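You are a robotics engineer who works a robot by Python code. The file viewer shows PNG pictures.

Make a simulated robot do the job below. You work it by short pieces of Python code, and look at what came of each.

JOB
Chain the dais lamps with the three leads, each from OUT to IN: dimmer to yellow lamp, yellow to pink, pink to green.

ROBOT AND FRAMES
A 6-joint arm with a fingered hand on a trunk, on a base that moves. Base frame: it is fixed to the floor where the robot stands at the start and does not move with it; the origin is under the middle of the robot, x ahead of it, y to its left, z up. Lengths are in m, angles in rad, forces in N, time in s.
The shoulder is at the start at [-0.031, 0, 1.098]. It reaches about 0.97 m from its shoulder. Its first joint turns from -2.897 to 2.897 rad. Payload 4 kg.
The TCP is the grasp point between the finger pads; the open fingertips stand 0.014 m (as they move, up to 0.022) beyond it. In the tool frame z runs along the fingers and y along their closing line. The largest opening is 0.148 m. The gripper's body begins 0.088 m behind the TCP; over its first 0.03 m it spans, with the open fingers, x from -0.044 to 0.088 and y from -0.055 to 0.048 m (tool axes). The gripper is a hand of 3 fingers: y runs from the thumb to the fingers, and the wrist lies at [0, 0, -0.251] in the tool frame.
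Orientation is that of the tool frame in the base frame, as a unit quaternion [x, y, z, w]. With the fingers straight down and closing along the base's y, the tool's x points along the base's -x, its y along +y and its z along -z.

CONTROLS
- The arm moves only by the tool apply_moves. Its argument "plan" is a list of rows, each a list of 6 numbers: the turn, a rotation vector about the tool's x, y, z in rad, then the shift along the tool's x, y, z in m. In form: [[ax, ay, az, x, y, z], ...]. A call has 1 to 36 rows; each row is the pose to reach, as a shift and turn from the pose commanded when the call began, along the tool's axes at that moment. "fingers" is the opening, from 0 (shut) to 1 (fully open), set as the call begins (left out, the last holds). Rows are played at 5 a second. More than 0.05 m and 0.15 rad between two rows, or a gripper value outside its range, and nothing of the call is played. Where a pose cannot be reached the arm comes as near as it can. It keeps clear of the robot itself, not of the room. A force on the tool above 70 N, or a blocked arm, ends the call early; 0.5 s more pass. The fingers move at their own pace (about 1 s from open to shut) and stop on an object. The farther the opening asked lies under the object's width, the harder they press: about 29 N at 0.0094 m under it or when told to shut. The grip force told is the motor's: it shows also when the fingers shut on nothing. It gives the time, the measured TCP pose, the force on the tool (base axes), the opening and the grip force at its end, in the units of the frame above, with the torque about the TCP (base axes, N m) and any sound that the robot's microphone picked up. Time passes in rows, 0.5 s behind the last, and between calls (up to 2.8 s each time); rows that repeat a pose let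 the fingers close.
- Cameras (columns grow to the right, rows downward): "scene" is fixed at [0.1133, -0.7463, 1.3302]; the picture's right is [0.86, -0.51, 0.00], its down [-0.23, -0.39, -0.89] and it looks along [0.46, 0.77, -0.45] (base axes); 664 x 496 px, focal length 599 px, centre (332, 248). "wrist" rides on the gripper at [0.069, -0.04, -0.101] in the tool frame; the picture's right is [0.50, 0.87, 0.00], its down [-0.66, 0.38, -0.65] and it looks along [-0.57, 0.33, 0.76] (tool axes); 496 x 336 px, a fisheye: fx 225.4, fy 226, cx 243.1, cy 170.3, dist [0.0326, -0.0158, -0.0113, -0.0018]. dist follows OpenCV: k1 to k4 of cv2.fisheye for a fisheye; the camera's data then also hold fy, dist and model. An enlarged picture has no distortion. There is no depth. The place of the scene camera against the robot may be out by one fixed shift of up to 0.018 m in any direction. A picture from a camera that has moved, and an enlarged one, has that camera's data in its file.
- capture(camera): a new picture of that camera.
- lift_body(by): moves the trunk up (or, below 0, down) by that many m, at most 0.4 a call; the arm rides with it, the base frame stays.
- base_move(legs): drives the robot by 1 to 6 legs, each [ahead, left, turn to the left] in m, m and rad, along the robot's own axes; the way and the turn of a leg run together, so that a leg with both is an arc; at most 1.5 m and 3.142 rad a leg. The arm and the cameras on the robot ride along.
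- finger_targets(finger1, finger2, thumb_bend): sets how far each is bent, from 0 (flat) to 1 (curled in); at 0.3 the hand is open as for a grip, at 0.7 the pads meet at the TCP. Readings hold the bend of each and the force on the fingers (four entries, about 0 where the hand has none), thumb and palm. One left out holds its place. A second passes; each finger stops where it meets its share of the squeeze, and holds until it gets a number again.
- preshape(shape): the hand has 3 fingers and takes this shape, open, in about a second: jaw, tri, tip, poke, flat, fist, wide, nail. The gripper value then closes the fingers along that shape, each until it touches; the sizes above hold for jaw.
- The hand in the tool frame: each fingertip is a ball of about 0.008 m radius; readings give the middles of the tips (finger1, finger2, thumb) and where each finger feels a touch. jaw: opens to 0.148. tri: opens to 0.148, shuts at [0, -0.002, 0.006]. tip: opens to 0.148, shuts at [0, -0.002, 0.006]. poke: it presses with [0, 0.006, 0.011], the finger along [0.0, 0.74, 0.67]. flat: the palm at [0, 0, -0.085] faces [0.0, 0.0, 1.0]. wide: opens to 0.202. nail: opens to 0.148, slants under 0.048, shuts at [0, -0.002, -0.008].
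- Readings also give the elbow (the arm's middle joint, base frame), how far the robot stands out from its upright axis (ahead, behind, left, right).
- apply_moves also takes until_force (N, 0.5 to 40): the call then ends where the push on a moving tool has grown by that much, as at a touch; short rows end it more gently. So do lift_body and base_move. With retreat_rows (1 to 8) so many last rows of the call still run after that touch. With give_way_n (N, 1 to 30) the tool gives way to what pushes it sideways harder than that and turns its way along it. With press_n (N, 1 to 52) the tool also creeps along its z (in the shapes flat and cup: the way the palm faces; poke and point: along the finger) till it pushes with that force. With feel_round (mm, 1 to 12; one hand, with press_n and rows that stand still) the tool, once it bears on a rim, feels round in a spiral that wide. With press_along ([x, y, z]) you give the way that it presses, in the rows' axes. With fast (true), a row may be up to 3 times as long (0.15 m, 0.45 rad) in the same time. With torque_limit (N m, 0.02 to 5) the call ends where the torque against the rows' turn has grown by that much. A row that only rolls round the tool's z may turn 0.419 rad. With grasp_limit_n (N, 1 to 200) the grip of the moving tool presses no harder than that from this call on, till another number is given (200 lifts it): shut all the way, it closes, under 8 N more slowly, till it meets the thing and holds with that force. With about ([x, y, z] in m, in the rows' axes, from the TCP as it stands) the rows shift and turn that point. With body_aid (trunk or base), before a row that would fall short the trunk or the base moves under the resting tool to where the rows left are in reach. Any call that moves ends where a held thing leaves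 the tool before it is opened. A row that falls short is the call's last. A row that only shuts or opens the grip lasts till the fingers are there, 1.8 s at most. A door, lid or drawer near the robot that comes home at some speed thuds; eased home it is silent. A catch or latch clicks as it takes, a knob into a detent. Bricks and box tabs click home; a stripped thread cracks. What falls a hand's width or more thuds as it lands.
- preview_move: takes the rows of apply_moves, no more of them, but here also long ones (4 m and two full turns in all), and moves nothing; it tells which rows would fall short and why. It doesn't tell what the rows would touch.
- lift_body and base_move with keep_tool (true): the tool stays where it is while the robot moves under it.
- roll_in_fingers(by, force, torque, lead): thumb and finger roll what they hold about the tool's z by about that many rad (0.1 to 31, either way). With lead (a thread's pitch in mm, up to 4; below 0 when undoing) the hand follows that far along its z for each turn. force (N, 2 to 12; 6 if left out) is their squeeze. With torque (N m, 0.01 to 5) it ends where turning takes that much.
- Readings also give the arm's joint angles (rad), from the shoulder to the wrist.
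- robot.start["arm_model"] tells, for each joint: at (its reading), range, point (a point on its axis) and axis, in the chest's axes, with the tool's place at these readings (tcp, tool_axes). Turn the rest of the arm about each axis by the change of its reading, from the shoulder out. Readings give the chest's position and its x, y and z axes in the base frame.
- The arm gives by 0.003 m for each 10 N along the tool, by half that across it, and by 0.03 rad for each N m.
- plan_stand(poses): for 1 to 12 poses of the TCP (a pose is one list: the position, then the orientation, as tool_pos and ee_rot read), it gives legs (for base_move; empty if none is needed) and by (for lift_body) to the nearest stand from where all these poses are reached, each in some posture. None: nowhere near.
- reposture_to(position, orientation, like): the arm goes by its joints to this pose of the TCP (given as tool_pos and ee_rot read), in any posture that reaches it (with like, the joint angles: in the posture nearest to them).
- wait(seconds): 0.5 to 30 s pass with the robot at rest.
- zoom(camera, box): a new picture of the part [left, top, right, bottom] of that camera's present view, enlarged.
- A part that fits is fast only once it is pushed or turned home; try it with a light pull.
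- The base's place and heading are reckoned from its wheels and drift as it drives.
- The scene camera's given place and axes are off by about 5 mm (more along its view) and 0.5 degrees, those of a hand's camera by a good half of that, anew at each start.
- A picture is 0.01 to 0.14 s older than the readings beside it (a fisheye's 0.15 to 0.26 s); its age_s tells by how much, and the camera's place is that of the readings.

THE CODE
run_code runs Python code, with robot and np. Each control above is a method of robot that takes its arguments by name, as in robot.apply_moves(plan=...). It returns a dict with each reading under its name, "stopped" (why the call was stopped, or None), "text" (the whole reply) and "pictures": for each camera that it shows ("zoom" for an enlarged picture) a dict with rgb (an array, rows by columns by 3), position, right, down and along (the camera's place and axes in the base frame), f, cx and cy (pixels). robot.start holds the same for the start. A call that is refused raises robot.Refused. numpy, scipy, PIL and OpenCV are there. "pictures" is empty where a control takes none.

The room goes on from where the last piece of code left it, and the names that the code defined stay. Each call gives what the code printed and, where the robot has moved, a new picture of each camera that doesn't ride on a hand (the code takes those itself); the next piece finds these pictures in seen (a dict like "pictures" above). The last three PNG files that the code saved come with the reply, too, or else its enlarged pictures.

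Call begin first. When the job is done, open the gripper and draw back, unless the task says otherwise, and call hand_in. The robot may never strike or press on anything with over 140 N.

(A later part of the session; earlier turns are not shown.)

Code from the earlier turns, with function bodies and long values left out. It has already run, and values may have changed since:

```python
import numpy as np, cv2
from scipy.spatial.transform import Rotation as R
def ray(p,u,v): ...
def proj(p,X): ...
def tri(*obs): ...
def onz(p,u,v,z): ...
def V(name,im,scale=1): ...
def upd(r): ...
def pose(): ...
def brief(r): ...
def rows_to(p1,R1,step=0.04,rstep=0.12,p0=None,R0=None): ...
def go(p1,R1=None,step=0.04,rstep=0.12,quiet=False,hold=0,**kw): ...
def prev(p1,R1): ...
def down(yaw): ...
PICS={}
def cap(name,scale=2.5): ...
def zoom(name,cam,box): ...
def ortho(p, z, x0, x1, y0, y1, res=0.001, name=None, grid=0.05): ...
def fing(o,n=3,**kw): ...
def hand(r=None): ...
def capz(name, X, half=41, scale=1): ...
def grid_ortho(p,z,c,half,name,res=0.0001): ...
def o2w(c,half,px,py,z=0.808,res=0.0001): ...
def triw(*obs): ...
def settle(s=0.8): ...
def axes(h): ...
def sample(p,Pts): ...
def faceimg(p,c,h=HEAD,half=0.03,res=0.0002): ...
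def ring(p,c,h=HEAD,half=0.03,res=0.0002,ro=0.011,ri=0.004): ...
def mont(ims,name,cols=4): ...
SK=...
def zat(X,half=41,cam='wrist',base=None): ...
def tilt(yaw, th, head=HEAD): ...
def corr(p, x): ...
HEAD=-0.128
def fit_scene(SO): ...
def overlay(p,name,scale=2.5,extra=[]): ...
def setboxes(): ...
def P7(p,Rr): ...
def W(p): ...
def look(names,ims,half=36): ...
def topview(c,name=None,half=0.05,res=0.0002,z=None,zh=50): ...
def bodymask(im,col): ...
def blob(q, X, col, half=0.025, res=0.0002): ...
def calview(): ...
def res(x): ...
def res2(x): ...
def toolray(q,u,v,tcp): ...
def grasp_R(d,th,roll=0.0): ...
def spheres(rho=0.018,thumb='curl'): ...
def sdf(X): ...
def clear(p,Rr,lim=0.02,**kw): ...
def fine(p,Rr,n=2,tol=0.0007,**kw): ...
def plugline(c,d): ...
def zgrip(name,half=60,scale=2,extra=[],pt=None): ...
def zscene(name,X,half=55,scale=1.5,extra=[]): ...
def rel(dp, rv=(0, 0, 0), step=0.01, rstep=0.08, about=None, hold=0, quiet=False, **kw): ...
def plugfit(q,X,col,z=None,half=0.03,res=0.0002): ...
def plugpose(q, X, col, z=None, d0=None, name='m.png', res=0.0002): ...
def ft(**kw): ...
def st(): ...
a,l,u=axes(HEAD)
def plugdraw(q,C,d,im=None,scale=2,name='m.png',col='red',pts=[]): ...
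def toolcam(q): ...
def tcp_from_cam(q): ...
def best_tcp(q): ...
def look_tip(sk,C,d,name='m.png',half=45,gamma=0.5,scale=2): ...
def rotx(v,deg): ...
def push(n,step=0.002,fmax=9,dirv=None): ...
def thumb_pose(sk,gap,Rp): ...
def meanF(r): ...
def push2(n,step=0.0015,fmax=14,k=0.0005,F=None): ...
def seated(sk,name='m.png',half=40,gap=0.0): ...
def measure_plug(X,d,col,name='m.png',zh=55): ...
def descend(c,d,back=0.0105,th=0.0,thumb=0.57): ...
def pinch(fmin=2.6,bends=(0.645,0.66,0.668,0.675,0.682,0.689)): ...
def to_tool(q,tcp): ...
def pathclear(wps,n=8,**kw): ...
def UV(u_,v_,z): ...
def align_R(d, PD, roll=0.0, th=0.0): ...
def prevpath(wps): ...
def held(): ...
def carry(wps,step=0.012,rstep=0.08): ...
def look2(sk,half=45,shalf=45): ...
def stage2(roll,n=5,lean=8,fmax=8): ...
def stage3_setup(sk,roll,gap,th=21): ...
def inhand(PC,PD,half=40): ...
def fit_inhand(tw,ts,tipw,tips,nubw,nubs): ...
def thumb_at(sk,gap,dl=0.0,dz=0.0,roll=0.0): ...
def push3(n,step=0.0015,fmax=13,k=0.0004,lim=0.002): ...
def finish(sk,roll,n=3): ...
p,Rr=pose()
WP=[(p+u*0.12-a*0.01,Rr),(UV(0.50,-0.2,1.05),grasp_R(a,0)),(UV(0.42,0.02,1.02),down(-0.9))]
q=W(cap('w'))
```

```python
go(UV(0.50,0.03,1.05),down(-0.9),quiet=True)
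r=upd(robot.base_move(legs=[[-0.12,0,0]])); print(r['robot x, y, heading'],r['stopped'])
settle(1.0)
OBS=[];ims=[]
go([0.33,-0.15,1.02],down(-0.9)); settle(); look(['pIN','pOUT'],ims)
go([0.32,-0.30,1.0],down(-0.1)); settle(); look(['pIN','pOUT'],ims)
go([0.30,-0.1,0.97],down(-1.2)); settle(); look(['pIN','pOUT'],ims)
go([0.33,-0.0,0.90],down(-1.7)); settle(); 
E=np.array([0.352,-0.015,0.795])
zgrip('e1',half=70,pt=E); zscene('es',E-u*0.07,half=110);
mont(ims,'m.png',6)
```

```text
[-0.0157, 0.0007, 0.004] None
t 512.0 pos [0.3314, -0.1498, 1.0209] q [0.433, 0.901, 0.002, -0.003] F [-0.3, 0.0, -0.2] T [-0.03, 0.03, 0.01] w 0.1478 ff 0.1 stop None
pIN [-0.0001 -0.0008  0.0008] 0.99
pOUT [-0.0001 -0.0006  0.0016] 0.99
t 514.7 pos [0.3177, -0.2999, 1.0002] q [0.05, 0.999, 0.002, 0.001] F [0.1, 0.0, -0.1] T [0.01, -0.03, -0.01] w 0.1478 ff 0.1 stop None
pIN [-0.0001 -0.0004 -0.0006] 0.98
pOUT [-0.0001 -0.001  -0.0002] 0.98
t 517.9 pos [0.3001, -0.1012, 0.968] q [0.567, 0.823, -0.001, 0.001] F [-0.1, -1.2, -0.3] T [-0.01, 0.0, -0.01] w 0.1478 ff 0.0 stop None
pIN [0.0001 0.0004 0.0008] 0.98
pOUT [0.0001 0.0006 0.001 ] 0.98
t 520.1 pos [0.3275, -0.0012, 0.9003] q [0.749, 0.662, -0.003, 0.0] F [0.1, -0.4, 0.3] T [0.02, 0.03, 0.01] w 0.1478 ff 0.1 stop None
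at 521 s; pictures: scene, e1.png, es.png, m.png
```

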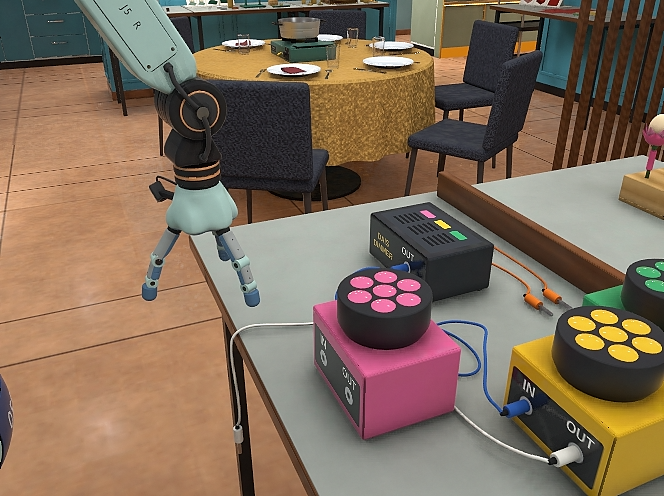

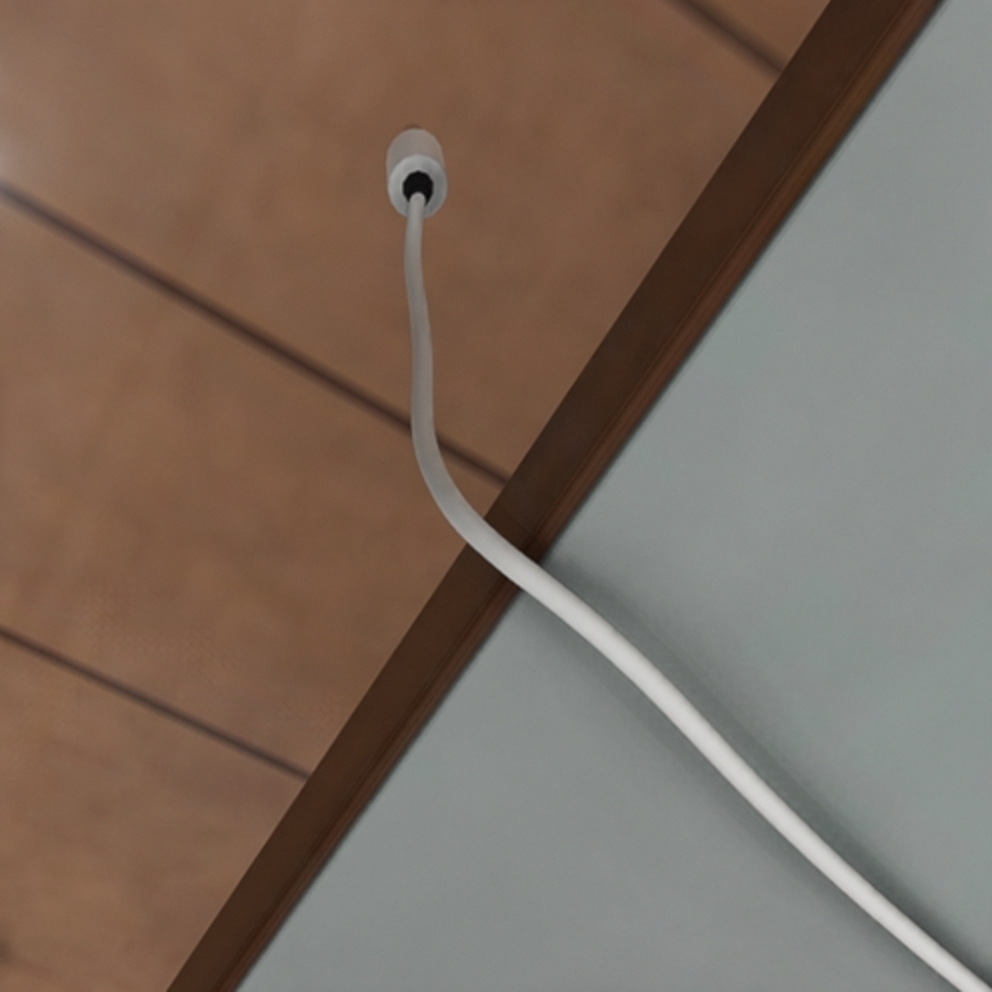

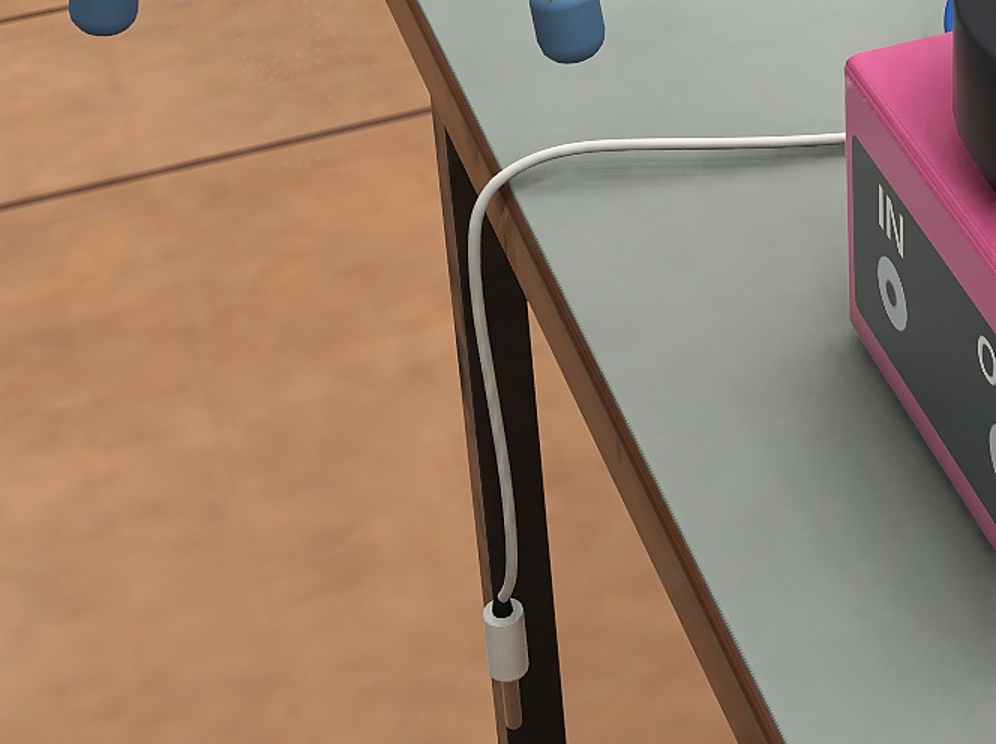

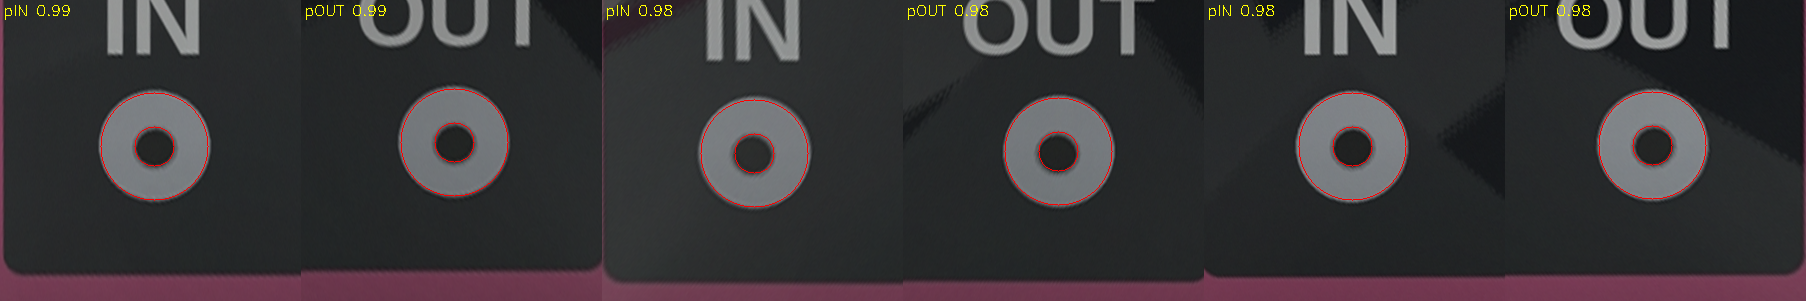

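```python
from scipy.interpolate import splprep,splev
def curve3d(q1,pts1,s1,q2,pts2,s2):
    tck,_=splprep(np.array(pts2,float).T/s2,s=0,k=3); C=np.array(splev(np.linspace(0,1,400),tck)).T
    out=[]
    for x_,y_ in pts1:
        best=min((tri((q1,x_/s1,y_/s1),(q2,*c)) for c in C),key=lambda t:t[1][0]); out.append(best[0]); print(best[0],'u %.4f v %.4f'%(best[0]@a,best[0]@l),best[1])
    return np.array(out)
CV=curve3d(PICS['e1'],[(417,198),(423,400),(440,490),(490,545),(540,583),(600,630),(650,677),(700,729),(750,785),(800,835),(900,924),(975,986)],2,PICS['es'],[(503,598),(511,530),(495,410),(477,290),(475,230),(484,197),(505,175),(530,160),(570,149),(620,145),(700,143),(780,141),(845,139)],1.5)
for P in[(545,555),(240,990),(945,0)]: X=onz(PICS['e1'],P[0]/2,P[1]/2,0.8); print('edge u',X@a,X@l)
```

```text
[ 0.3464 -0.0121  0.621 ] u 0.3451 v 0.0322 [0.0004, 0.0004]
[ 0.347  -0.0195  0.734 ] u 0.3466 v 0.0250 [0.0, 0.0]
[ 0.3473 -0.0167  0.7798] u 0.3466 v 0.0277 [0.0, 0.0]
[ 0.3538 -0.0145  0.7987] u 0.3527 v 0.0308 [0.0, 0.0]
[ 0.3618 -0.0147  0.8045] u 0.3607 v 0.0316 [0.0001, 0.0001]
[ 0.3725 -0.0164  0.8086] u 0.3715 v 0.0312 [0.0001, 0.0001]
[ 0.3833 -0.02    0.8101] u 0.3827 v 0.0291 [0.0001, 0.0001]
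[ 0.3953 -0.0251  0.8102] u 0.3953 v 0.0255 [0.0001, 0.0001]
[ 0.4085 -0.0314  0.81  ] u 0.4092 v 0.0210 [0.0001, 0.0001]
[ 0.4229 -0.0376  0.8088] u 0.4243 v 0.0167 [0.0001, 0.0001]
[ 0.4528 -0.0491  0.8061] u 0.4554 v 0.0091 [0.0001, 0.0001]
[ 0.4712 -0.0552  0.8066] u 0.4744 v 0.0054 [0.0029, 0.0029]
edge u 0.3604979104064702 0.034108533625615375
edge u 0.36145082312490756 -0.07102739976491712
edge u 0.36087809443501867 0.11736532051747786
at 521 s; pictures: none, as the robot has not moved
```

```python
Cg=np.array([0.394,-0.0245,0.81]); Rc=down(HEAD-0.31)
go([Cg[0],Cg[1],0.88],Rc,quiet=True)
upd(robot.preshape(shape='nail')); fing(0.2); hand()
pc=Cg-Rc.apply([0,-0.001,0]); pc[2]=0.815
go(pc,Rc,step=0.015,hold=1); 
r=rel([0,0,-0.02],step=0.001,until_force=2.0); settle(); st()
zgrip('g',half=70,pt=Cg); zscene('gs',Cg+u*0.01,half=55);
```

```text
nail w 0.0299 bend [0.67, 0.68, 0.55] tips [[0.0194, 0.0105, -0.008], [-0.0196, 0.0112, -0.008], [0.0001, -0.0226, -0.0085]] ff 0.1 [0.1, 0.0, 0.0, 0.0, 0.0, 0.1]
t 528.7 pos [0.3963, -0.0229, 0.814] q [0.218, 0.976, 0.002, 0.004] F [0.0, 0.3, -0.8] T [-0.01, -0.01, 0.01] w 0.0293 ff 0.0 stop None
t 532.6 pos [0.3971, -0.0232, 0.7998] q [0.218, 0.976, 0.002, 0.004] F [0.0, -1.2, 0.0] T [0.04, 0.01, -0.01] w 0.0297 ff 0.1 stop stopped in row 17: the force on the tool changed by as much as was asked; the commanded pose now lies on the row's line, as far along as the tool got
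nail w 0.0293 bend [0.67, 0.67, 0.56] tips [[0.0188, 0.0105, -0.008], [-0.0196, 0.0112, -0.008], [0.0001, -0.0226, -0.0085]] ff 0.0 [0.0, 0.1, 0.1, 0.0, 0.3, 0.0]
   touch [None, None, [-0.0003, -0.0228, -0.0005]] F [-0.2, -0.4, 1.0] pos [0.3971, -0.0232, 0.7998] None
at 533 s; pictures: scene, g.png, gs.png
```

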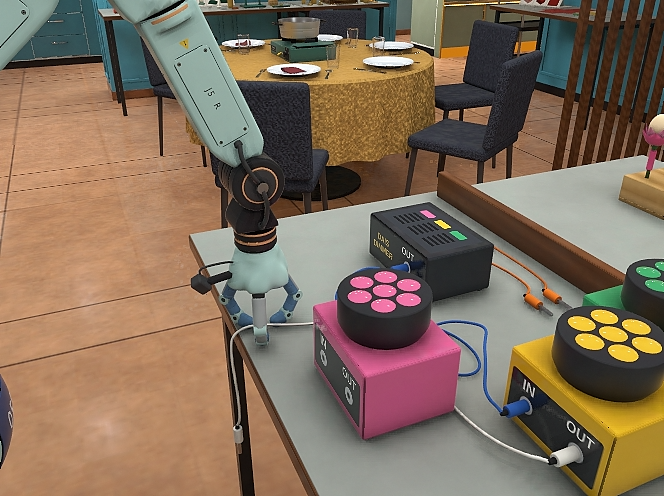

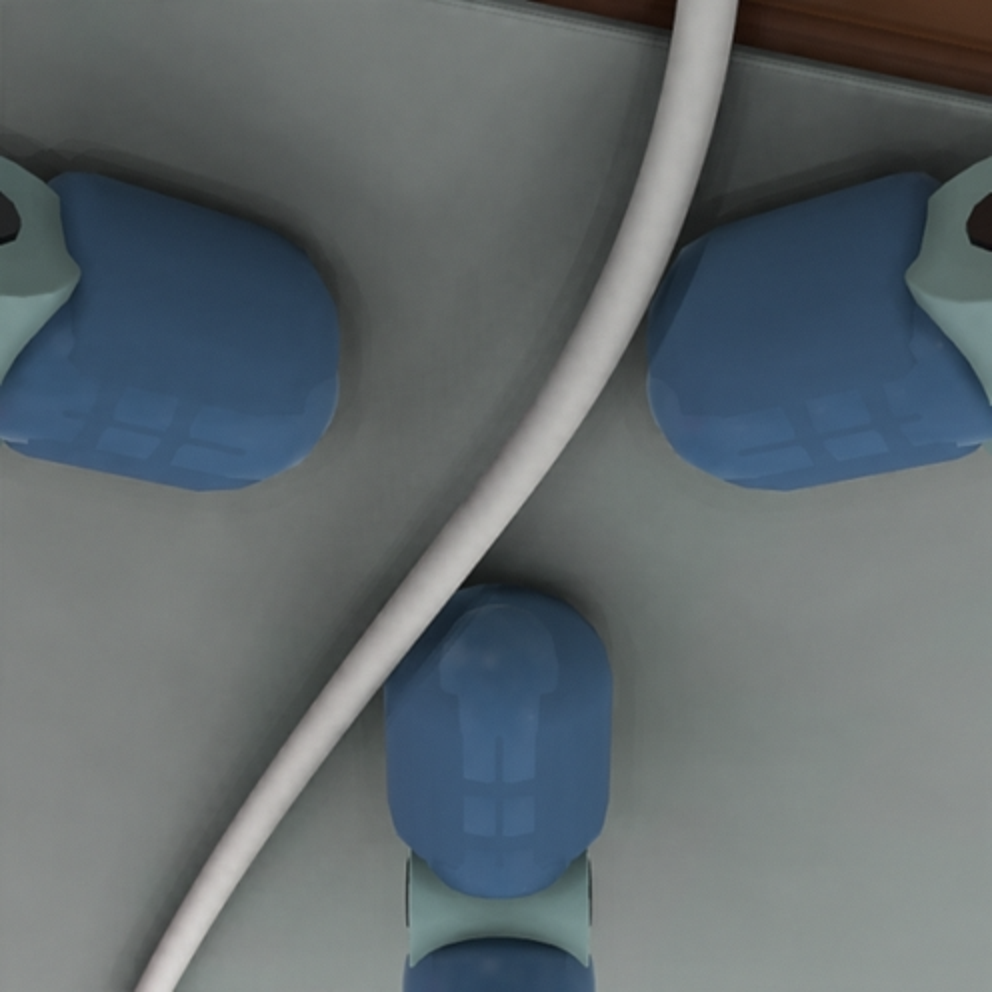

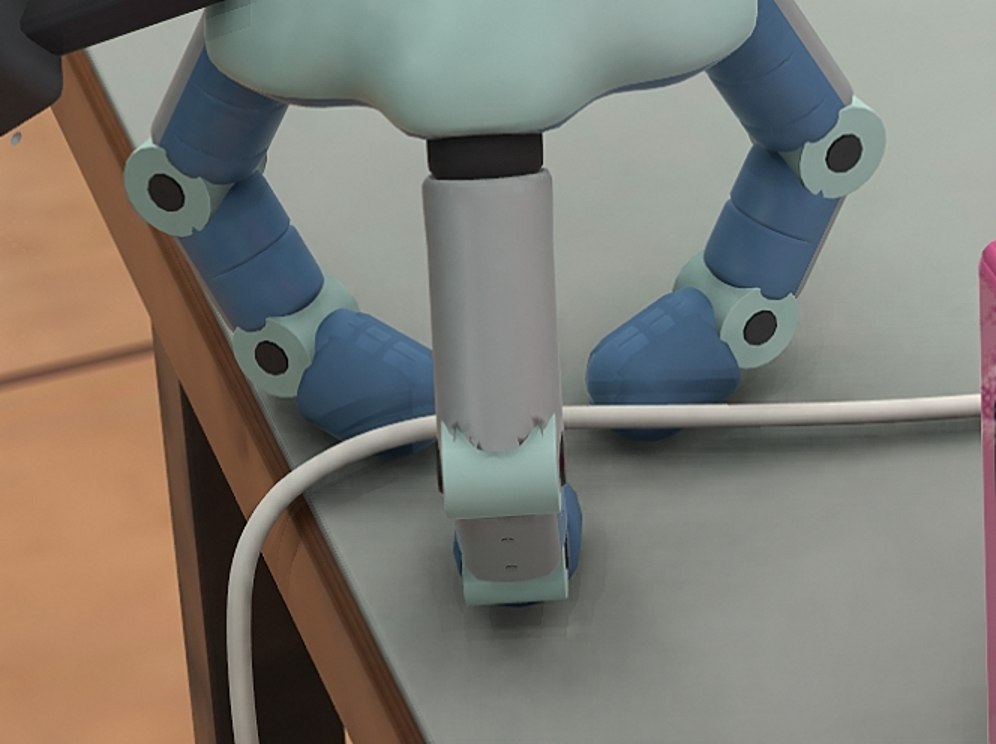

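```python
r=fing(0.0,n=7,grasp_limit_n=8); st()
settle(); st()
zgrip('g0',half=70,pt=Cg)
rel([0,0,0.03],step=0.004); settle(); st()
zgrip('g',half=70,pt=Cg+u*0.03); zscene('gs',Cg+u*0.02,half=70);
```

```text
nail w 0.0 bend [0.74, 0.75, 0.63] tips [[0.0087, 0.0048, -0.0081], [-0.006, 0.0046, -0.0076], [0.0005, -0.0079, -0.0085]] ff 8.2 [1.5, 0.1, 0.1, 0.0, 0.1, 0.0]
   touch [[0.0072, 0.005, -0.0001], None, None] F [-0.4, 0.2, 0.9] pos [0.3969, -0.0231, 0.8001] None
nail w 0.0 bend [0.74, 0.75, 0.64] tips [[0.0087, 0.0048, -0.0081], [-0.006, 0.0046, -0.0076], [0.0005, -0.0079, -0.0085]] ff 7.8 [1.2, 0.1, 0.0, 0.1, 0.1, 0.0]
   touch [[0.0087, 0.0049, 0.0002], None, None] F [-0.5, 0.3, 1.1] pos [0.397, -0.0231, 0.8] None
t 538.6 pos [0.3967, -0.0241, 0.8296] q [0.218, 0.976, 0.002, 0.004] F [0.2, 0.1, -0.8] T [0.0, 0.01, -0.04] w 0.0 ff 7.5 stop None
nail w 0.0 bend [0.74, 0.75, 0.64] tips [[0.0086, 0.0029, -0.0084], [-0.006, 0.0046, -0.0076], [0.0005, -0.0079, -0.0085]] ff 7.8 [0.1, 0.1, 0.1, 0.1, 0.0, 0.1]
   touch None F [0.1, -0.4, -0.5] pos [0.3966, -0.024, 0.8296] None
at 540 s; pictures: scene, g0.png, g.png, gs.png
```

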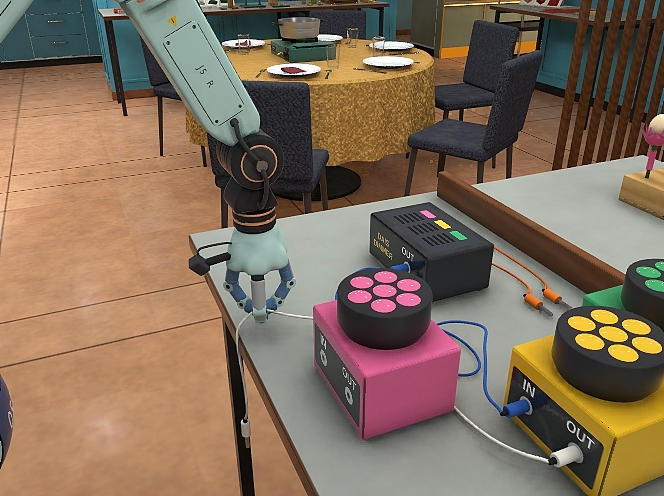

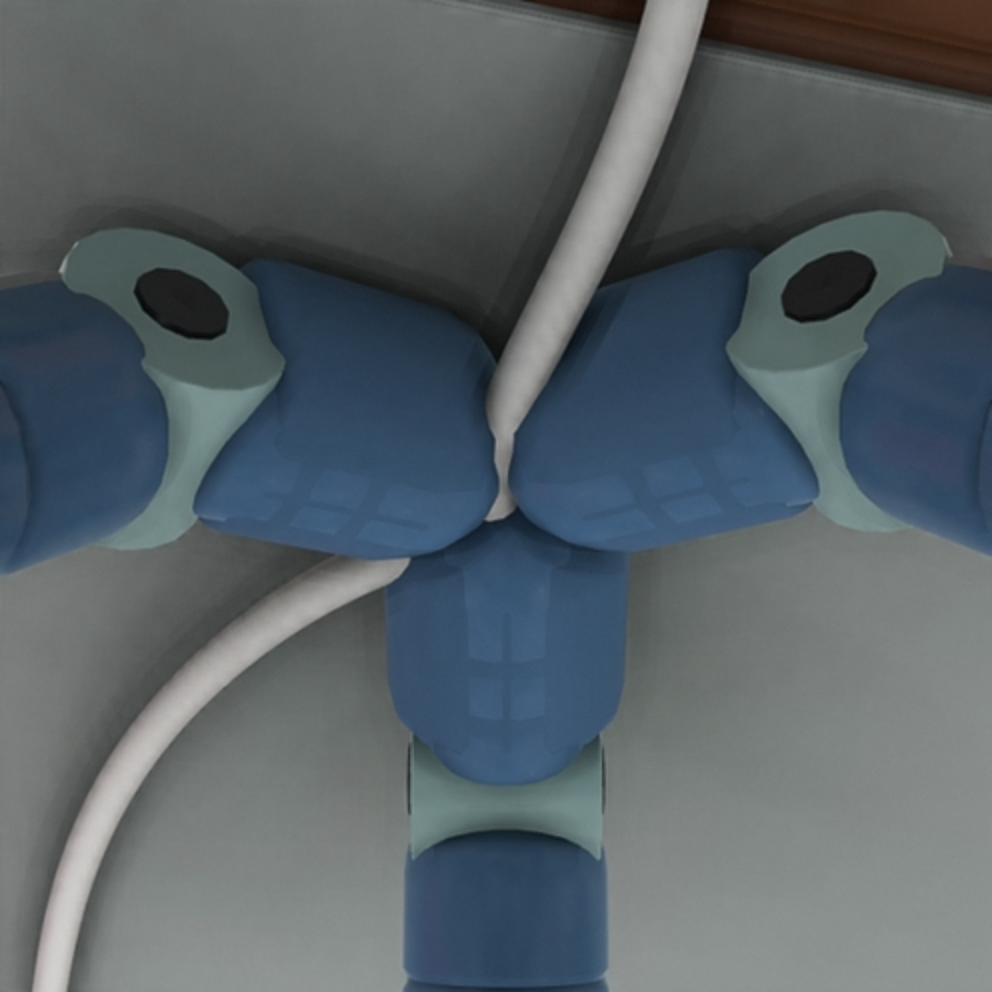

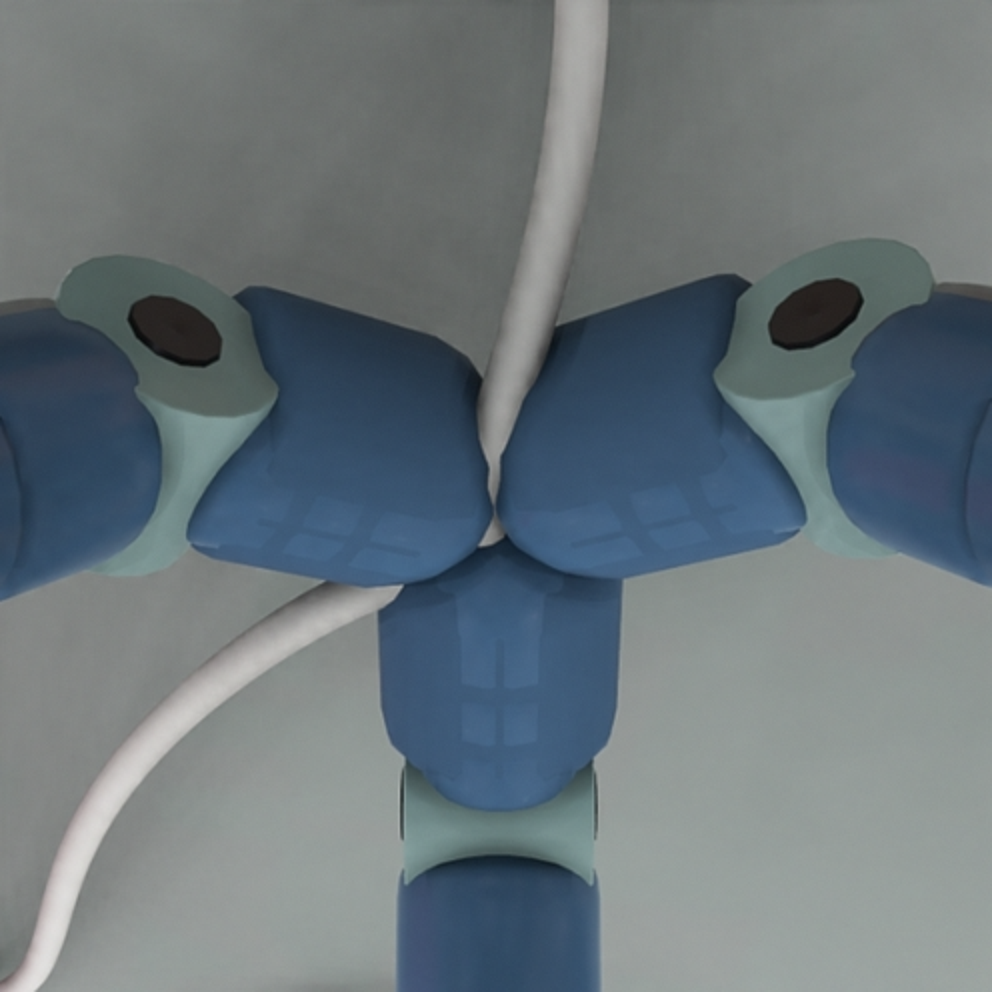

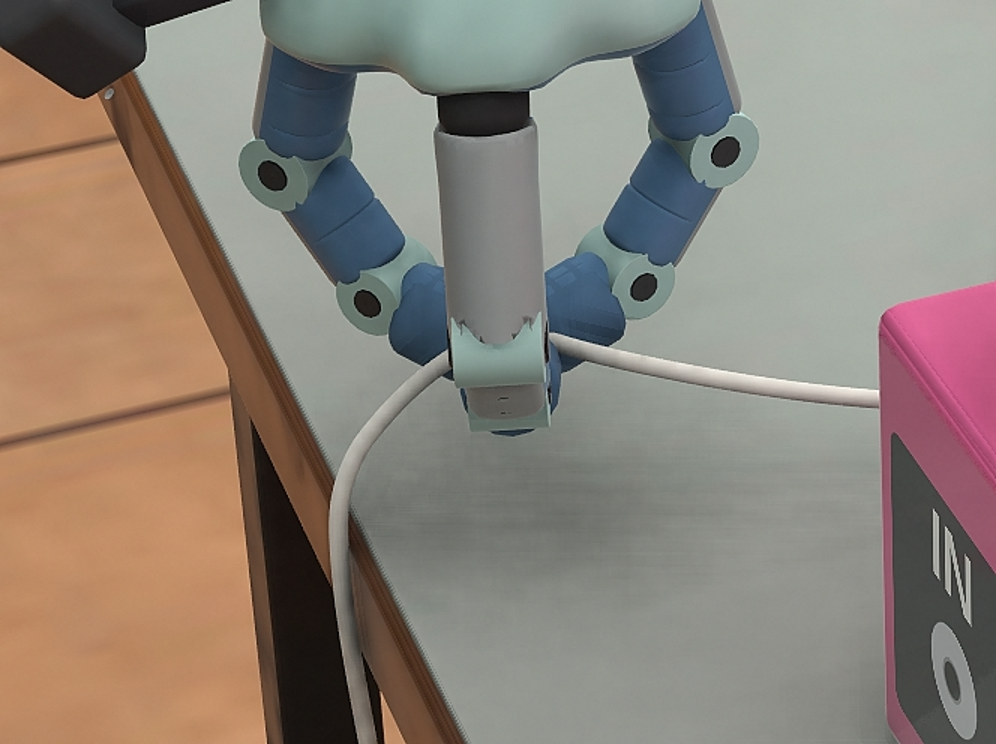

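```python
r=rel([0.0,-0.01,0.12],step=0.008,until_force=4); settle(); st()
zscene('gs',np.array([0.38,-0.03,0.85]),half=170); cap('w');
```

```text
t 545.1 pos [0.3966, -0.0345, 0.9485] q [0.218, 0.976, 0.002, 0.004] F [0.1, -1.0, -0.2] T [-0.01, 0.03, 0.01] w 0.0 ff 8.2 stop None
nail w 0.0 bend [0.74, 0.75, 0.64] tips [[0.0086, 0.0029, -0.0084], [-0.006, 0.0046, -0.0076], [0.0005, -0.0079, -0.0085]] ff 8.5 [0.1, 0.1, 0.1, 0.0, 0.0, 0.1]
   touch None F [-0.3, -0.3, -0.3] pos [0.3967, -0.0341, 0.9502] None
at 546 s; pictures: scene, gs.png, w.png
```

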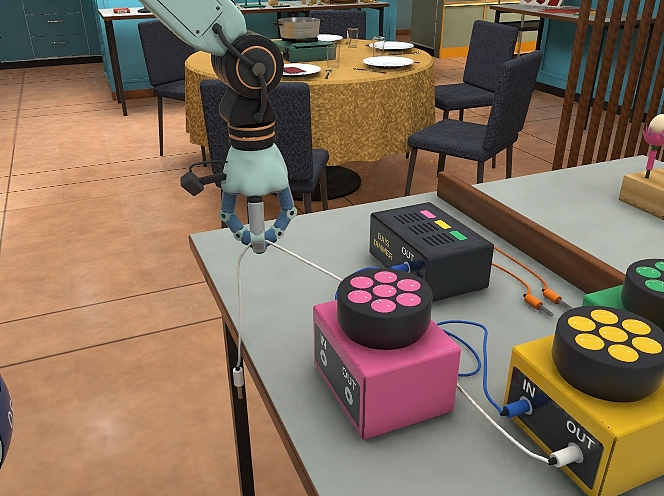

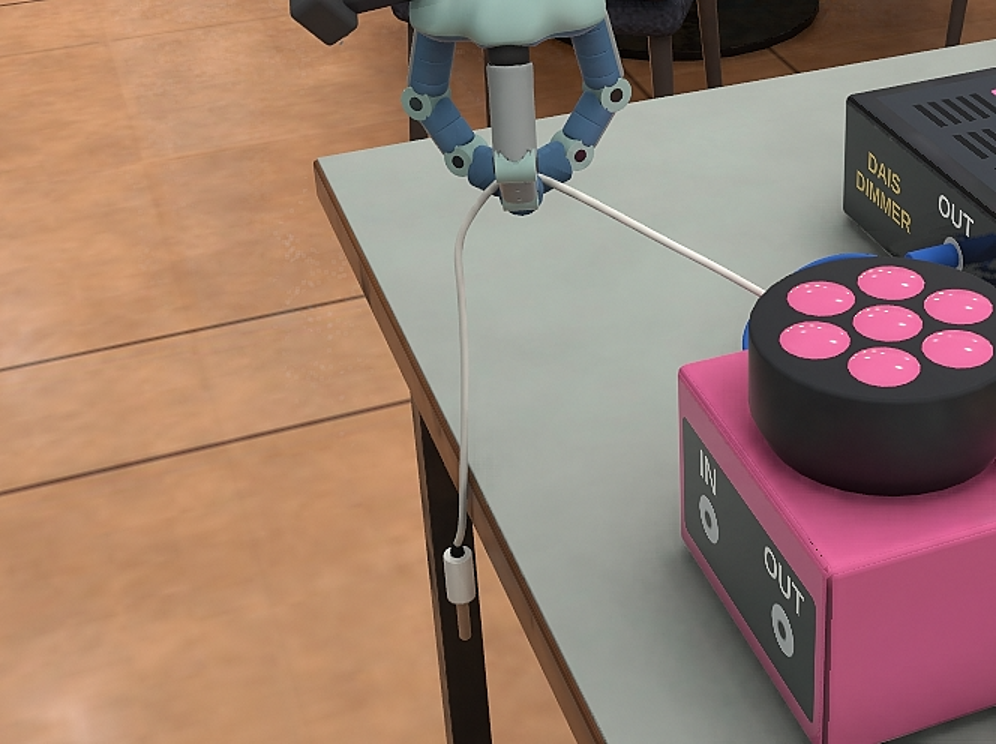

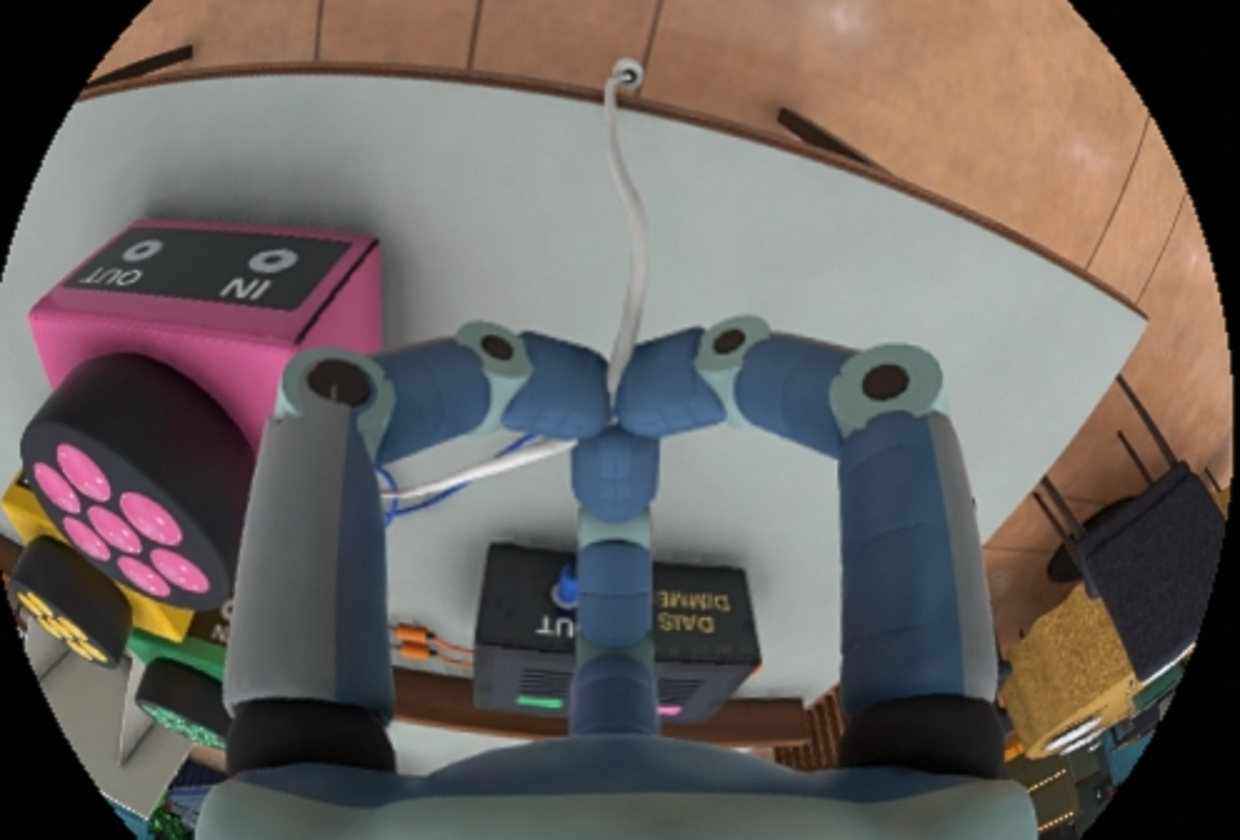

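```python
r=rel(l*0.05+u*0.05-a*0.005,step=0.005,until_force=3); settle(1.0); st()
zscene('gs',np.array([0.38,0.0,0.88]),half=150); cap('w');
```

```text
t 548.4 pos [0.3986, -0.0135, 0.9713] q [0.217, 0.976, 0.001, 0.002] F [1.0, 0.0, -0.5] T [0.04, 0.02, -0.01] w 0.0 ff 7.7 stop stopped in row 8: the force on the tool changed by as much as was asked; the commanded pose now lies on the row's line, as far along as the tool got
nail w 0.0 bend [0.74, 0.75, 0.64] tips [[0.0086, 0.0029, -0.0084], [-0.006, 0.0046, -0.0076], [0.0005, -0.0079, -0.0085]] ff 7.4 [0.0, 0.0, 0.0, 0.0, 0.1, 0.1]
   touch None F [1.7, -0.8, -0.9] pos [0.3981, -0.0134, 0.9708] None
at 550 s; pictures: scene, gs.png, w.png
```

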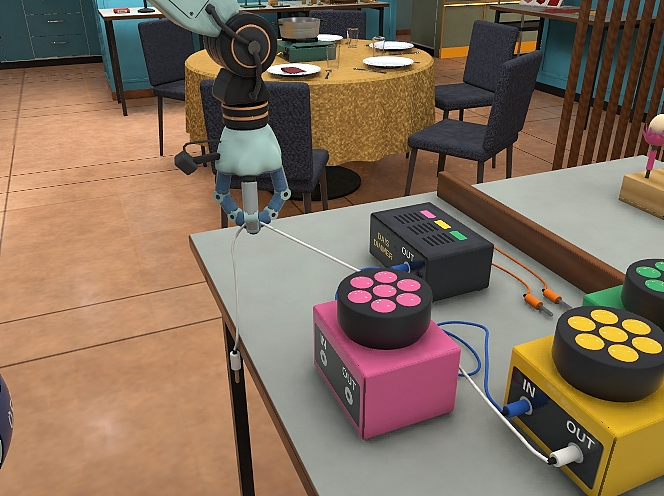

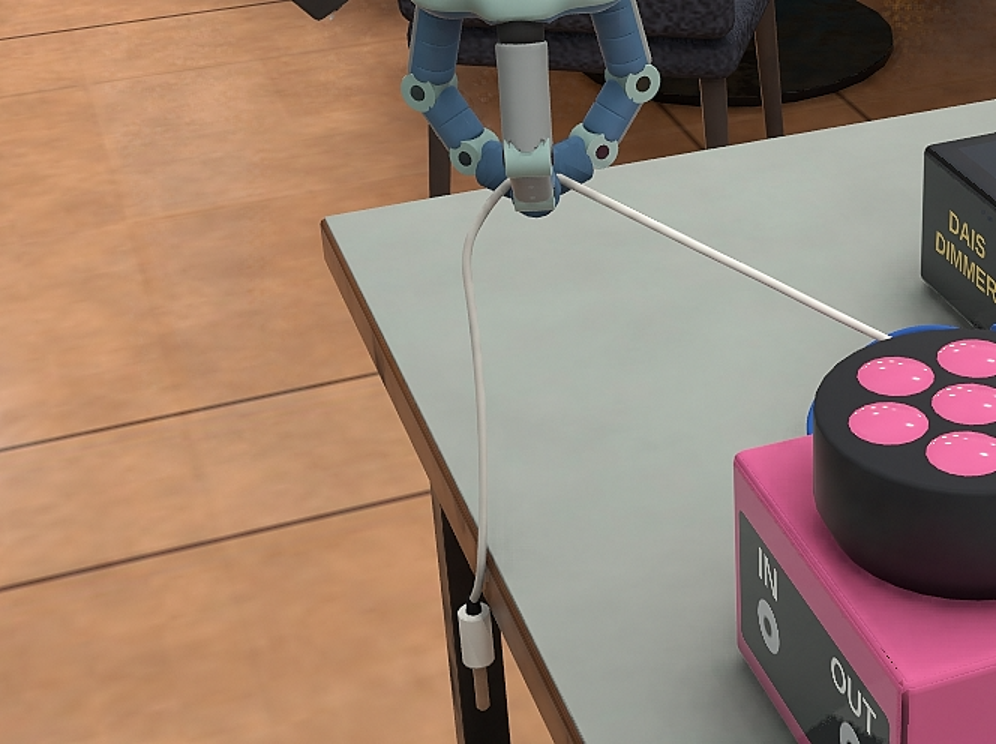

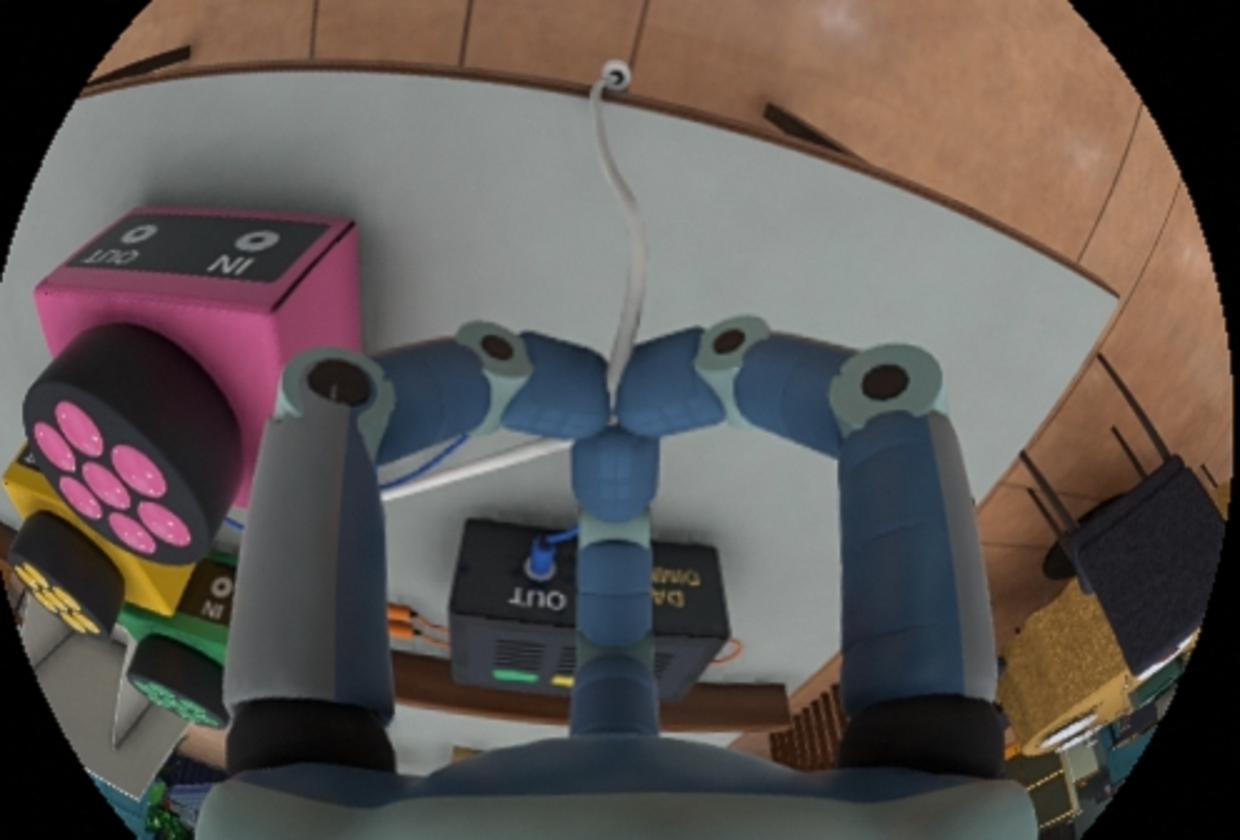

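```python
rel(-l*0.03,step=0.005,quiet=True)
r=go([0.408,-0.062,1.022],None,step=0.005,until_force=3); settle(1.0); st()
zscene('gs0',np.array([0.40,-0.05,0.9]),half=150)
if not r['stopped']:
    r=go([0.46,-0.062,1.06],None,step=0.005,until_force=3); settle(1.0); st()
zscene('gs',np.array([0.44,-0.05,0.92]),half=150); cap('w');
```

```text
t 554.5 pos [0.4061, -0.0627, 1.022] q [0.218, 0.976, 0.003, 0.003] F [0.5, 0.2, -0.9] T [-0.03, 0.01, 0.0] w 0.0 ff 7.9 stop None
nail w 0.0 bend [0.74, 0.75, 0.64] tips [[0.0086, 0.0029, -0.0084], [-0.006, 0.0046, -0.0076], [0.0005, -0.0079, -0.0085]] ff 7.6 [0.1, 0.0, 0.1, 0.0, 0.1, 0.1]
   touch None F [-0.1, -0.6, -0.3] pos [0.4056, -0.0628, 1.022] None
t 559.0 pos [0.4612, -0.062, 1.0603] q [0.218, 0.976, 0.003, 0.003] F [0.4, 0.2, 0.4] T [0.03, -0.01, 0.01] w 0.0 ff 7.6 stop None
nail w 0.0 bend [0.74, 0.75, 0.64] tips [[0.0086, 0.0029, -0.0084], [-0.006, 0.0046, -0.0076], [0.0005, -0.0079, -0.0085]] ff 7.6 [0.1, 0.0, 0.0, 0.1, 0.0, 0.1]
   touch None F [-0.5, 0.2, 0.1] pos [0.461, -0.062, 1.0602] None
at 560 s; pictures: scene, gs0.png, gs.png, w.png
```

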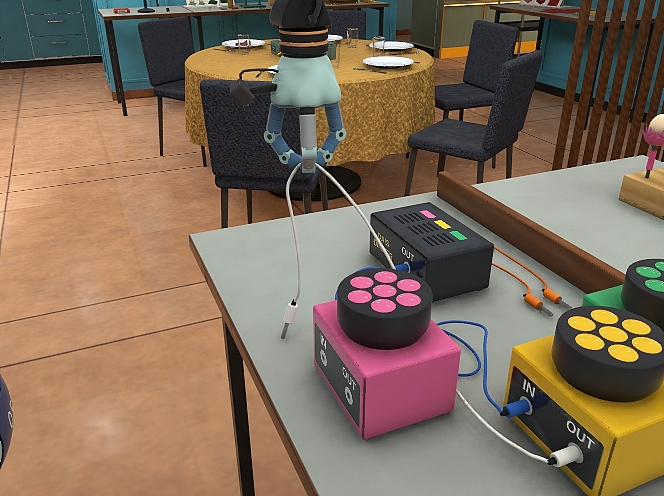

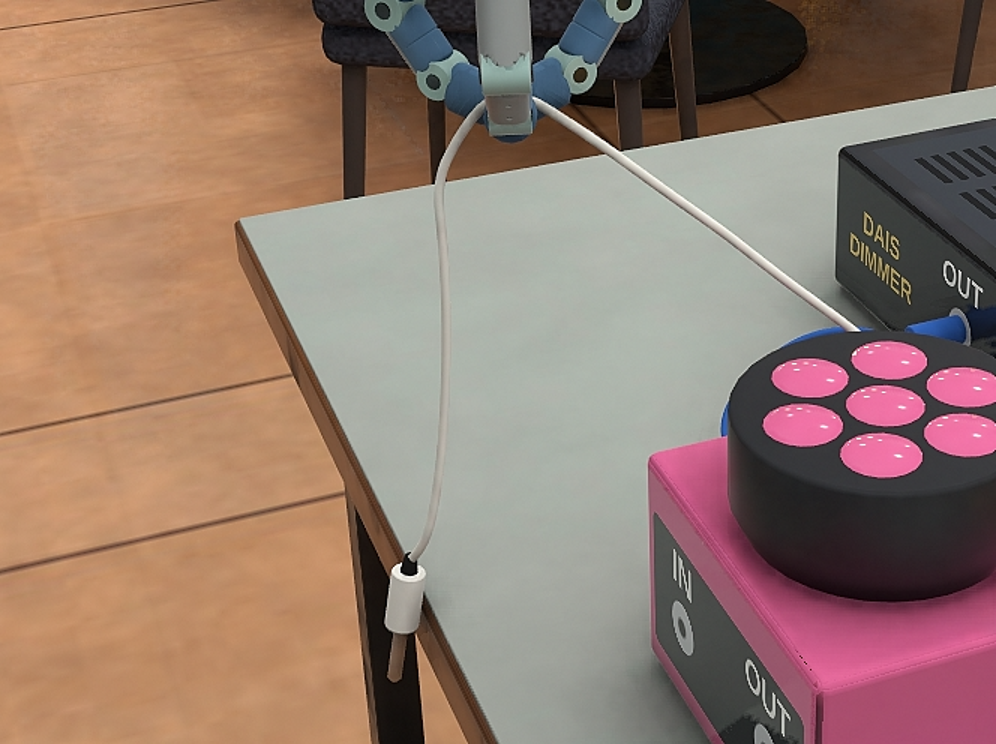

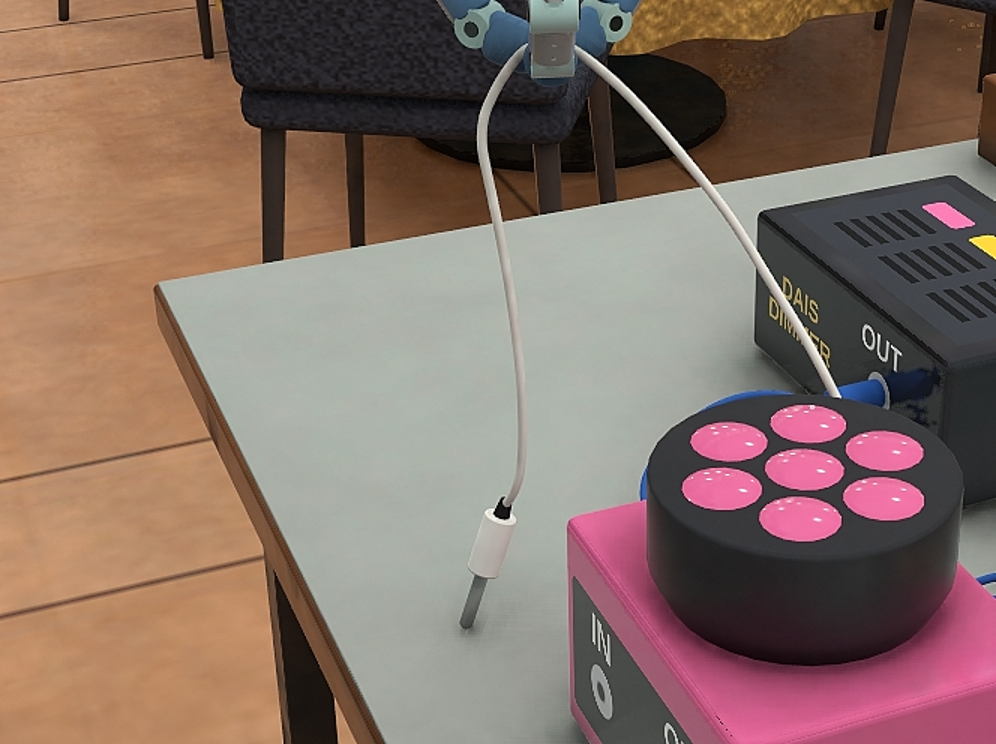

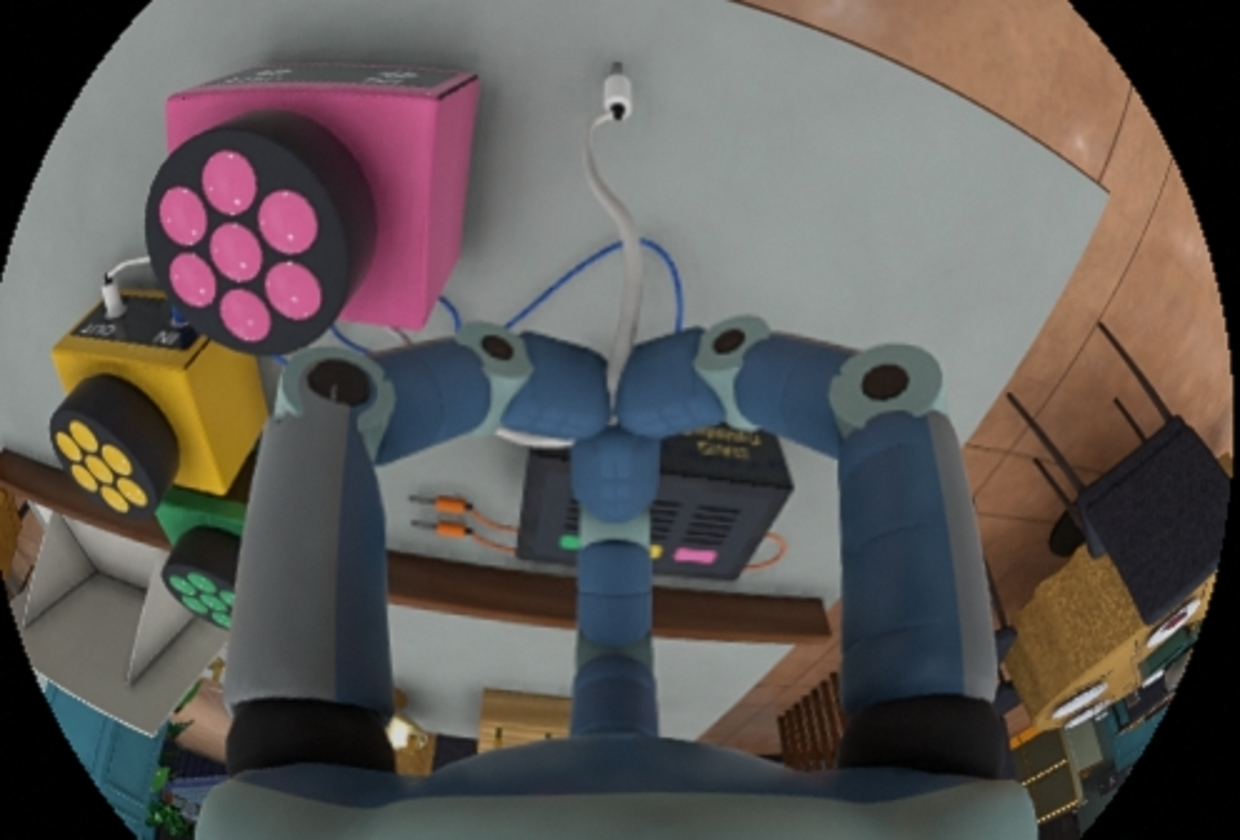

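```python
for p_,yw in [([0.52,-0.07,1.062],-0.44),([0.515,-0.04,1.03],-0.7),([0.515,0.01,0.98],-1.0)]:
    r=go(p_,down(yw),step=0.006,rstep=0.04,until_force=3,quiet=True)
    if r['stopped']: break
settle(); zscene('gs0',np.array([0.48,0.0,0.87]),half=130)
if not r['stopped']:
  for p_,yw in [([0.525,0.045,0.92],-1.3),([0.54,0.055,0.86],-1.4)]:
    r=go(p_,down(yw),step=0.006,rstep=0.04,until_force=3,quiet=True)
    if r['stopped']: break
settle(); st(); zscene('gs',np.array([0.48,0.02,0.83]),half=130); cap('w');
```

```text
nail w 0.0 bend [0.74, 0.75, 0.64] tips [[0.0086, 0.0029, -0.0084], [-0.0053, 0.0048, -0.009], [0.0005, -0.0079, -0.0085]] ff 8.2 [0.0, 0.1, 0.1, 0.1, 0.0, 0.0]
   touch None F [-0.3, -0.2, -0.1] pos [0.539, 0.0555, 0.8606] None
at 577 s; pictures: scene, gs0.png, gs.png, w.png
```

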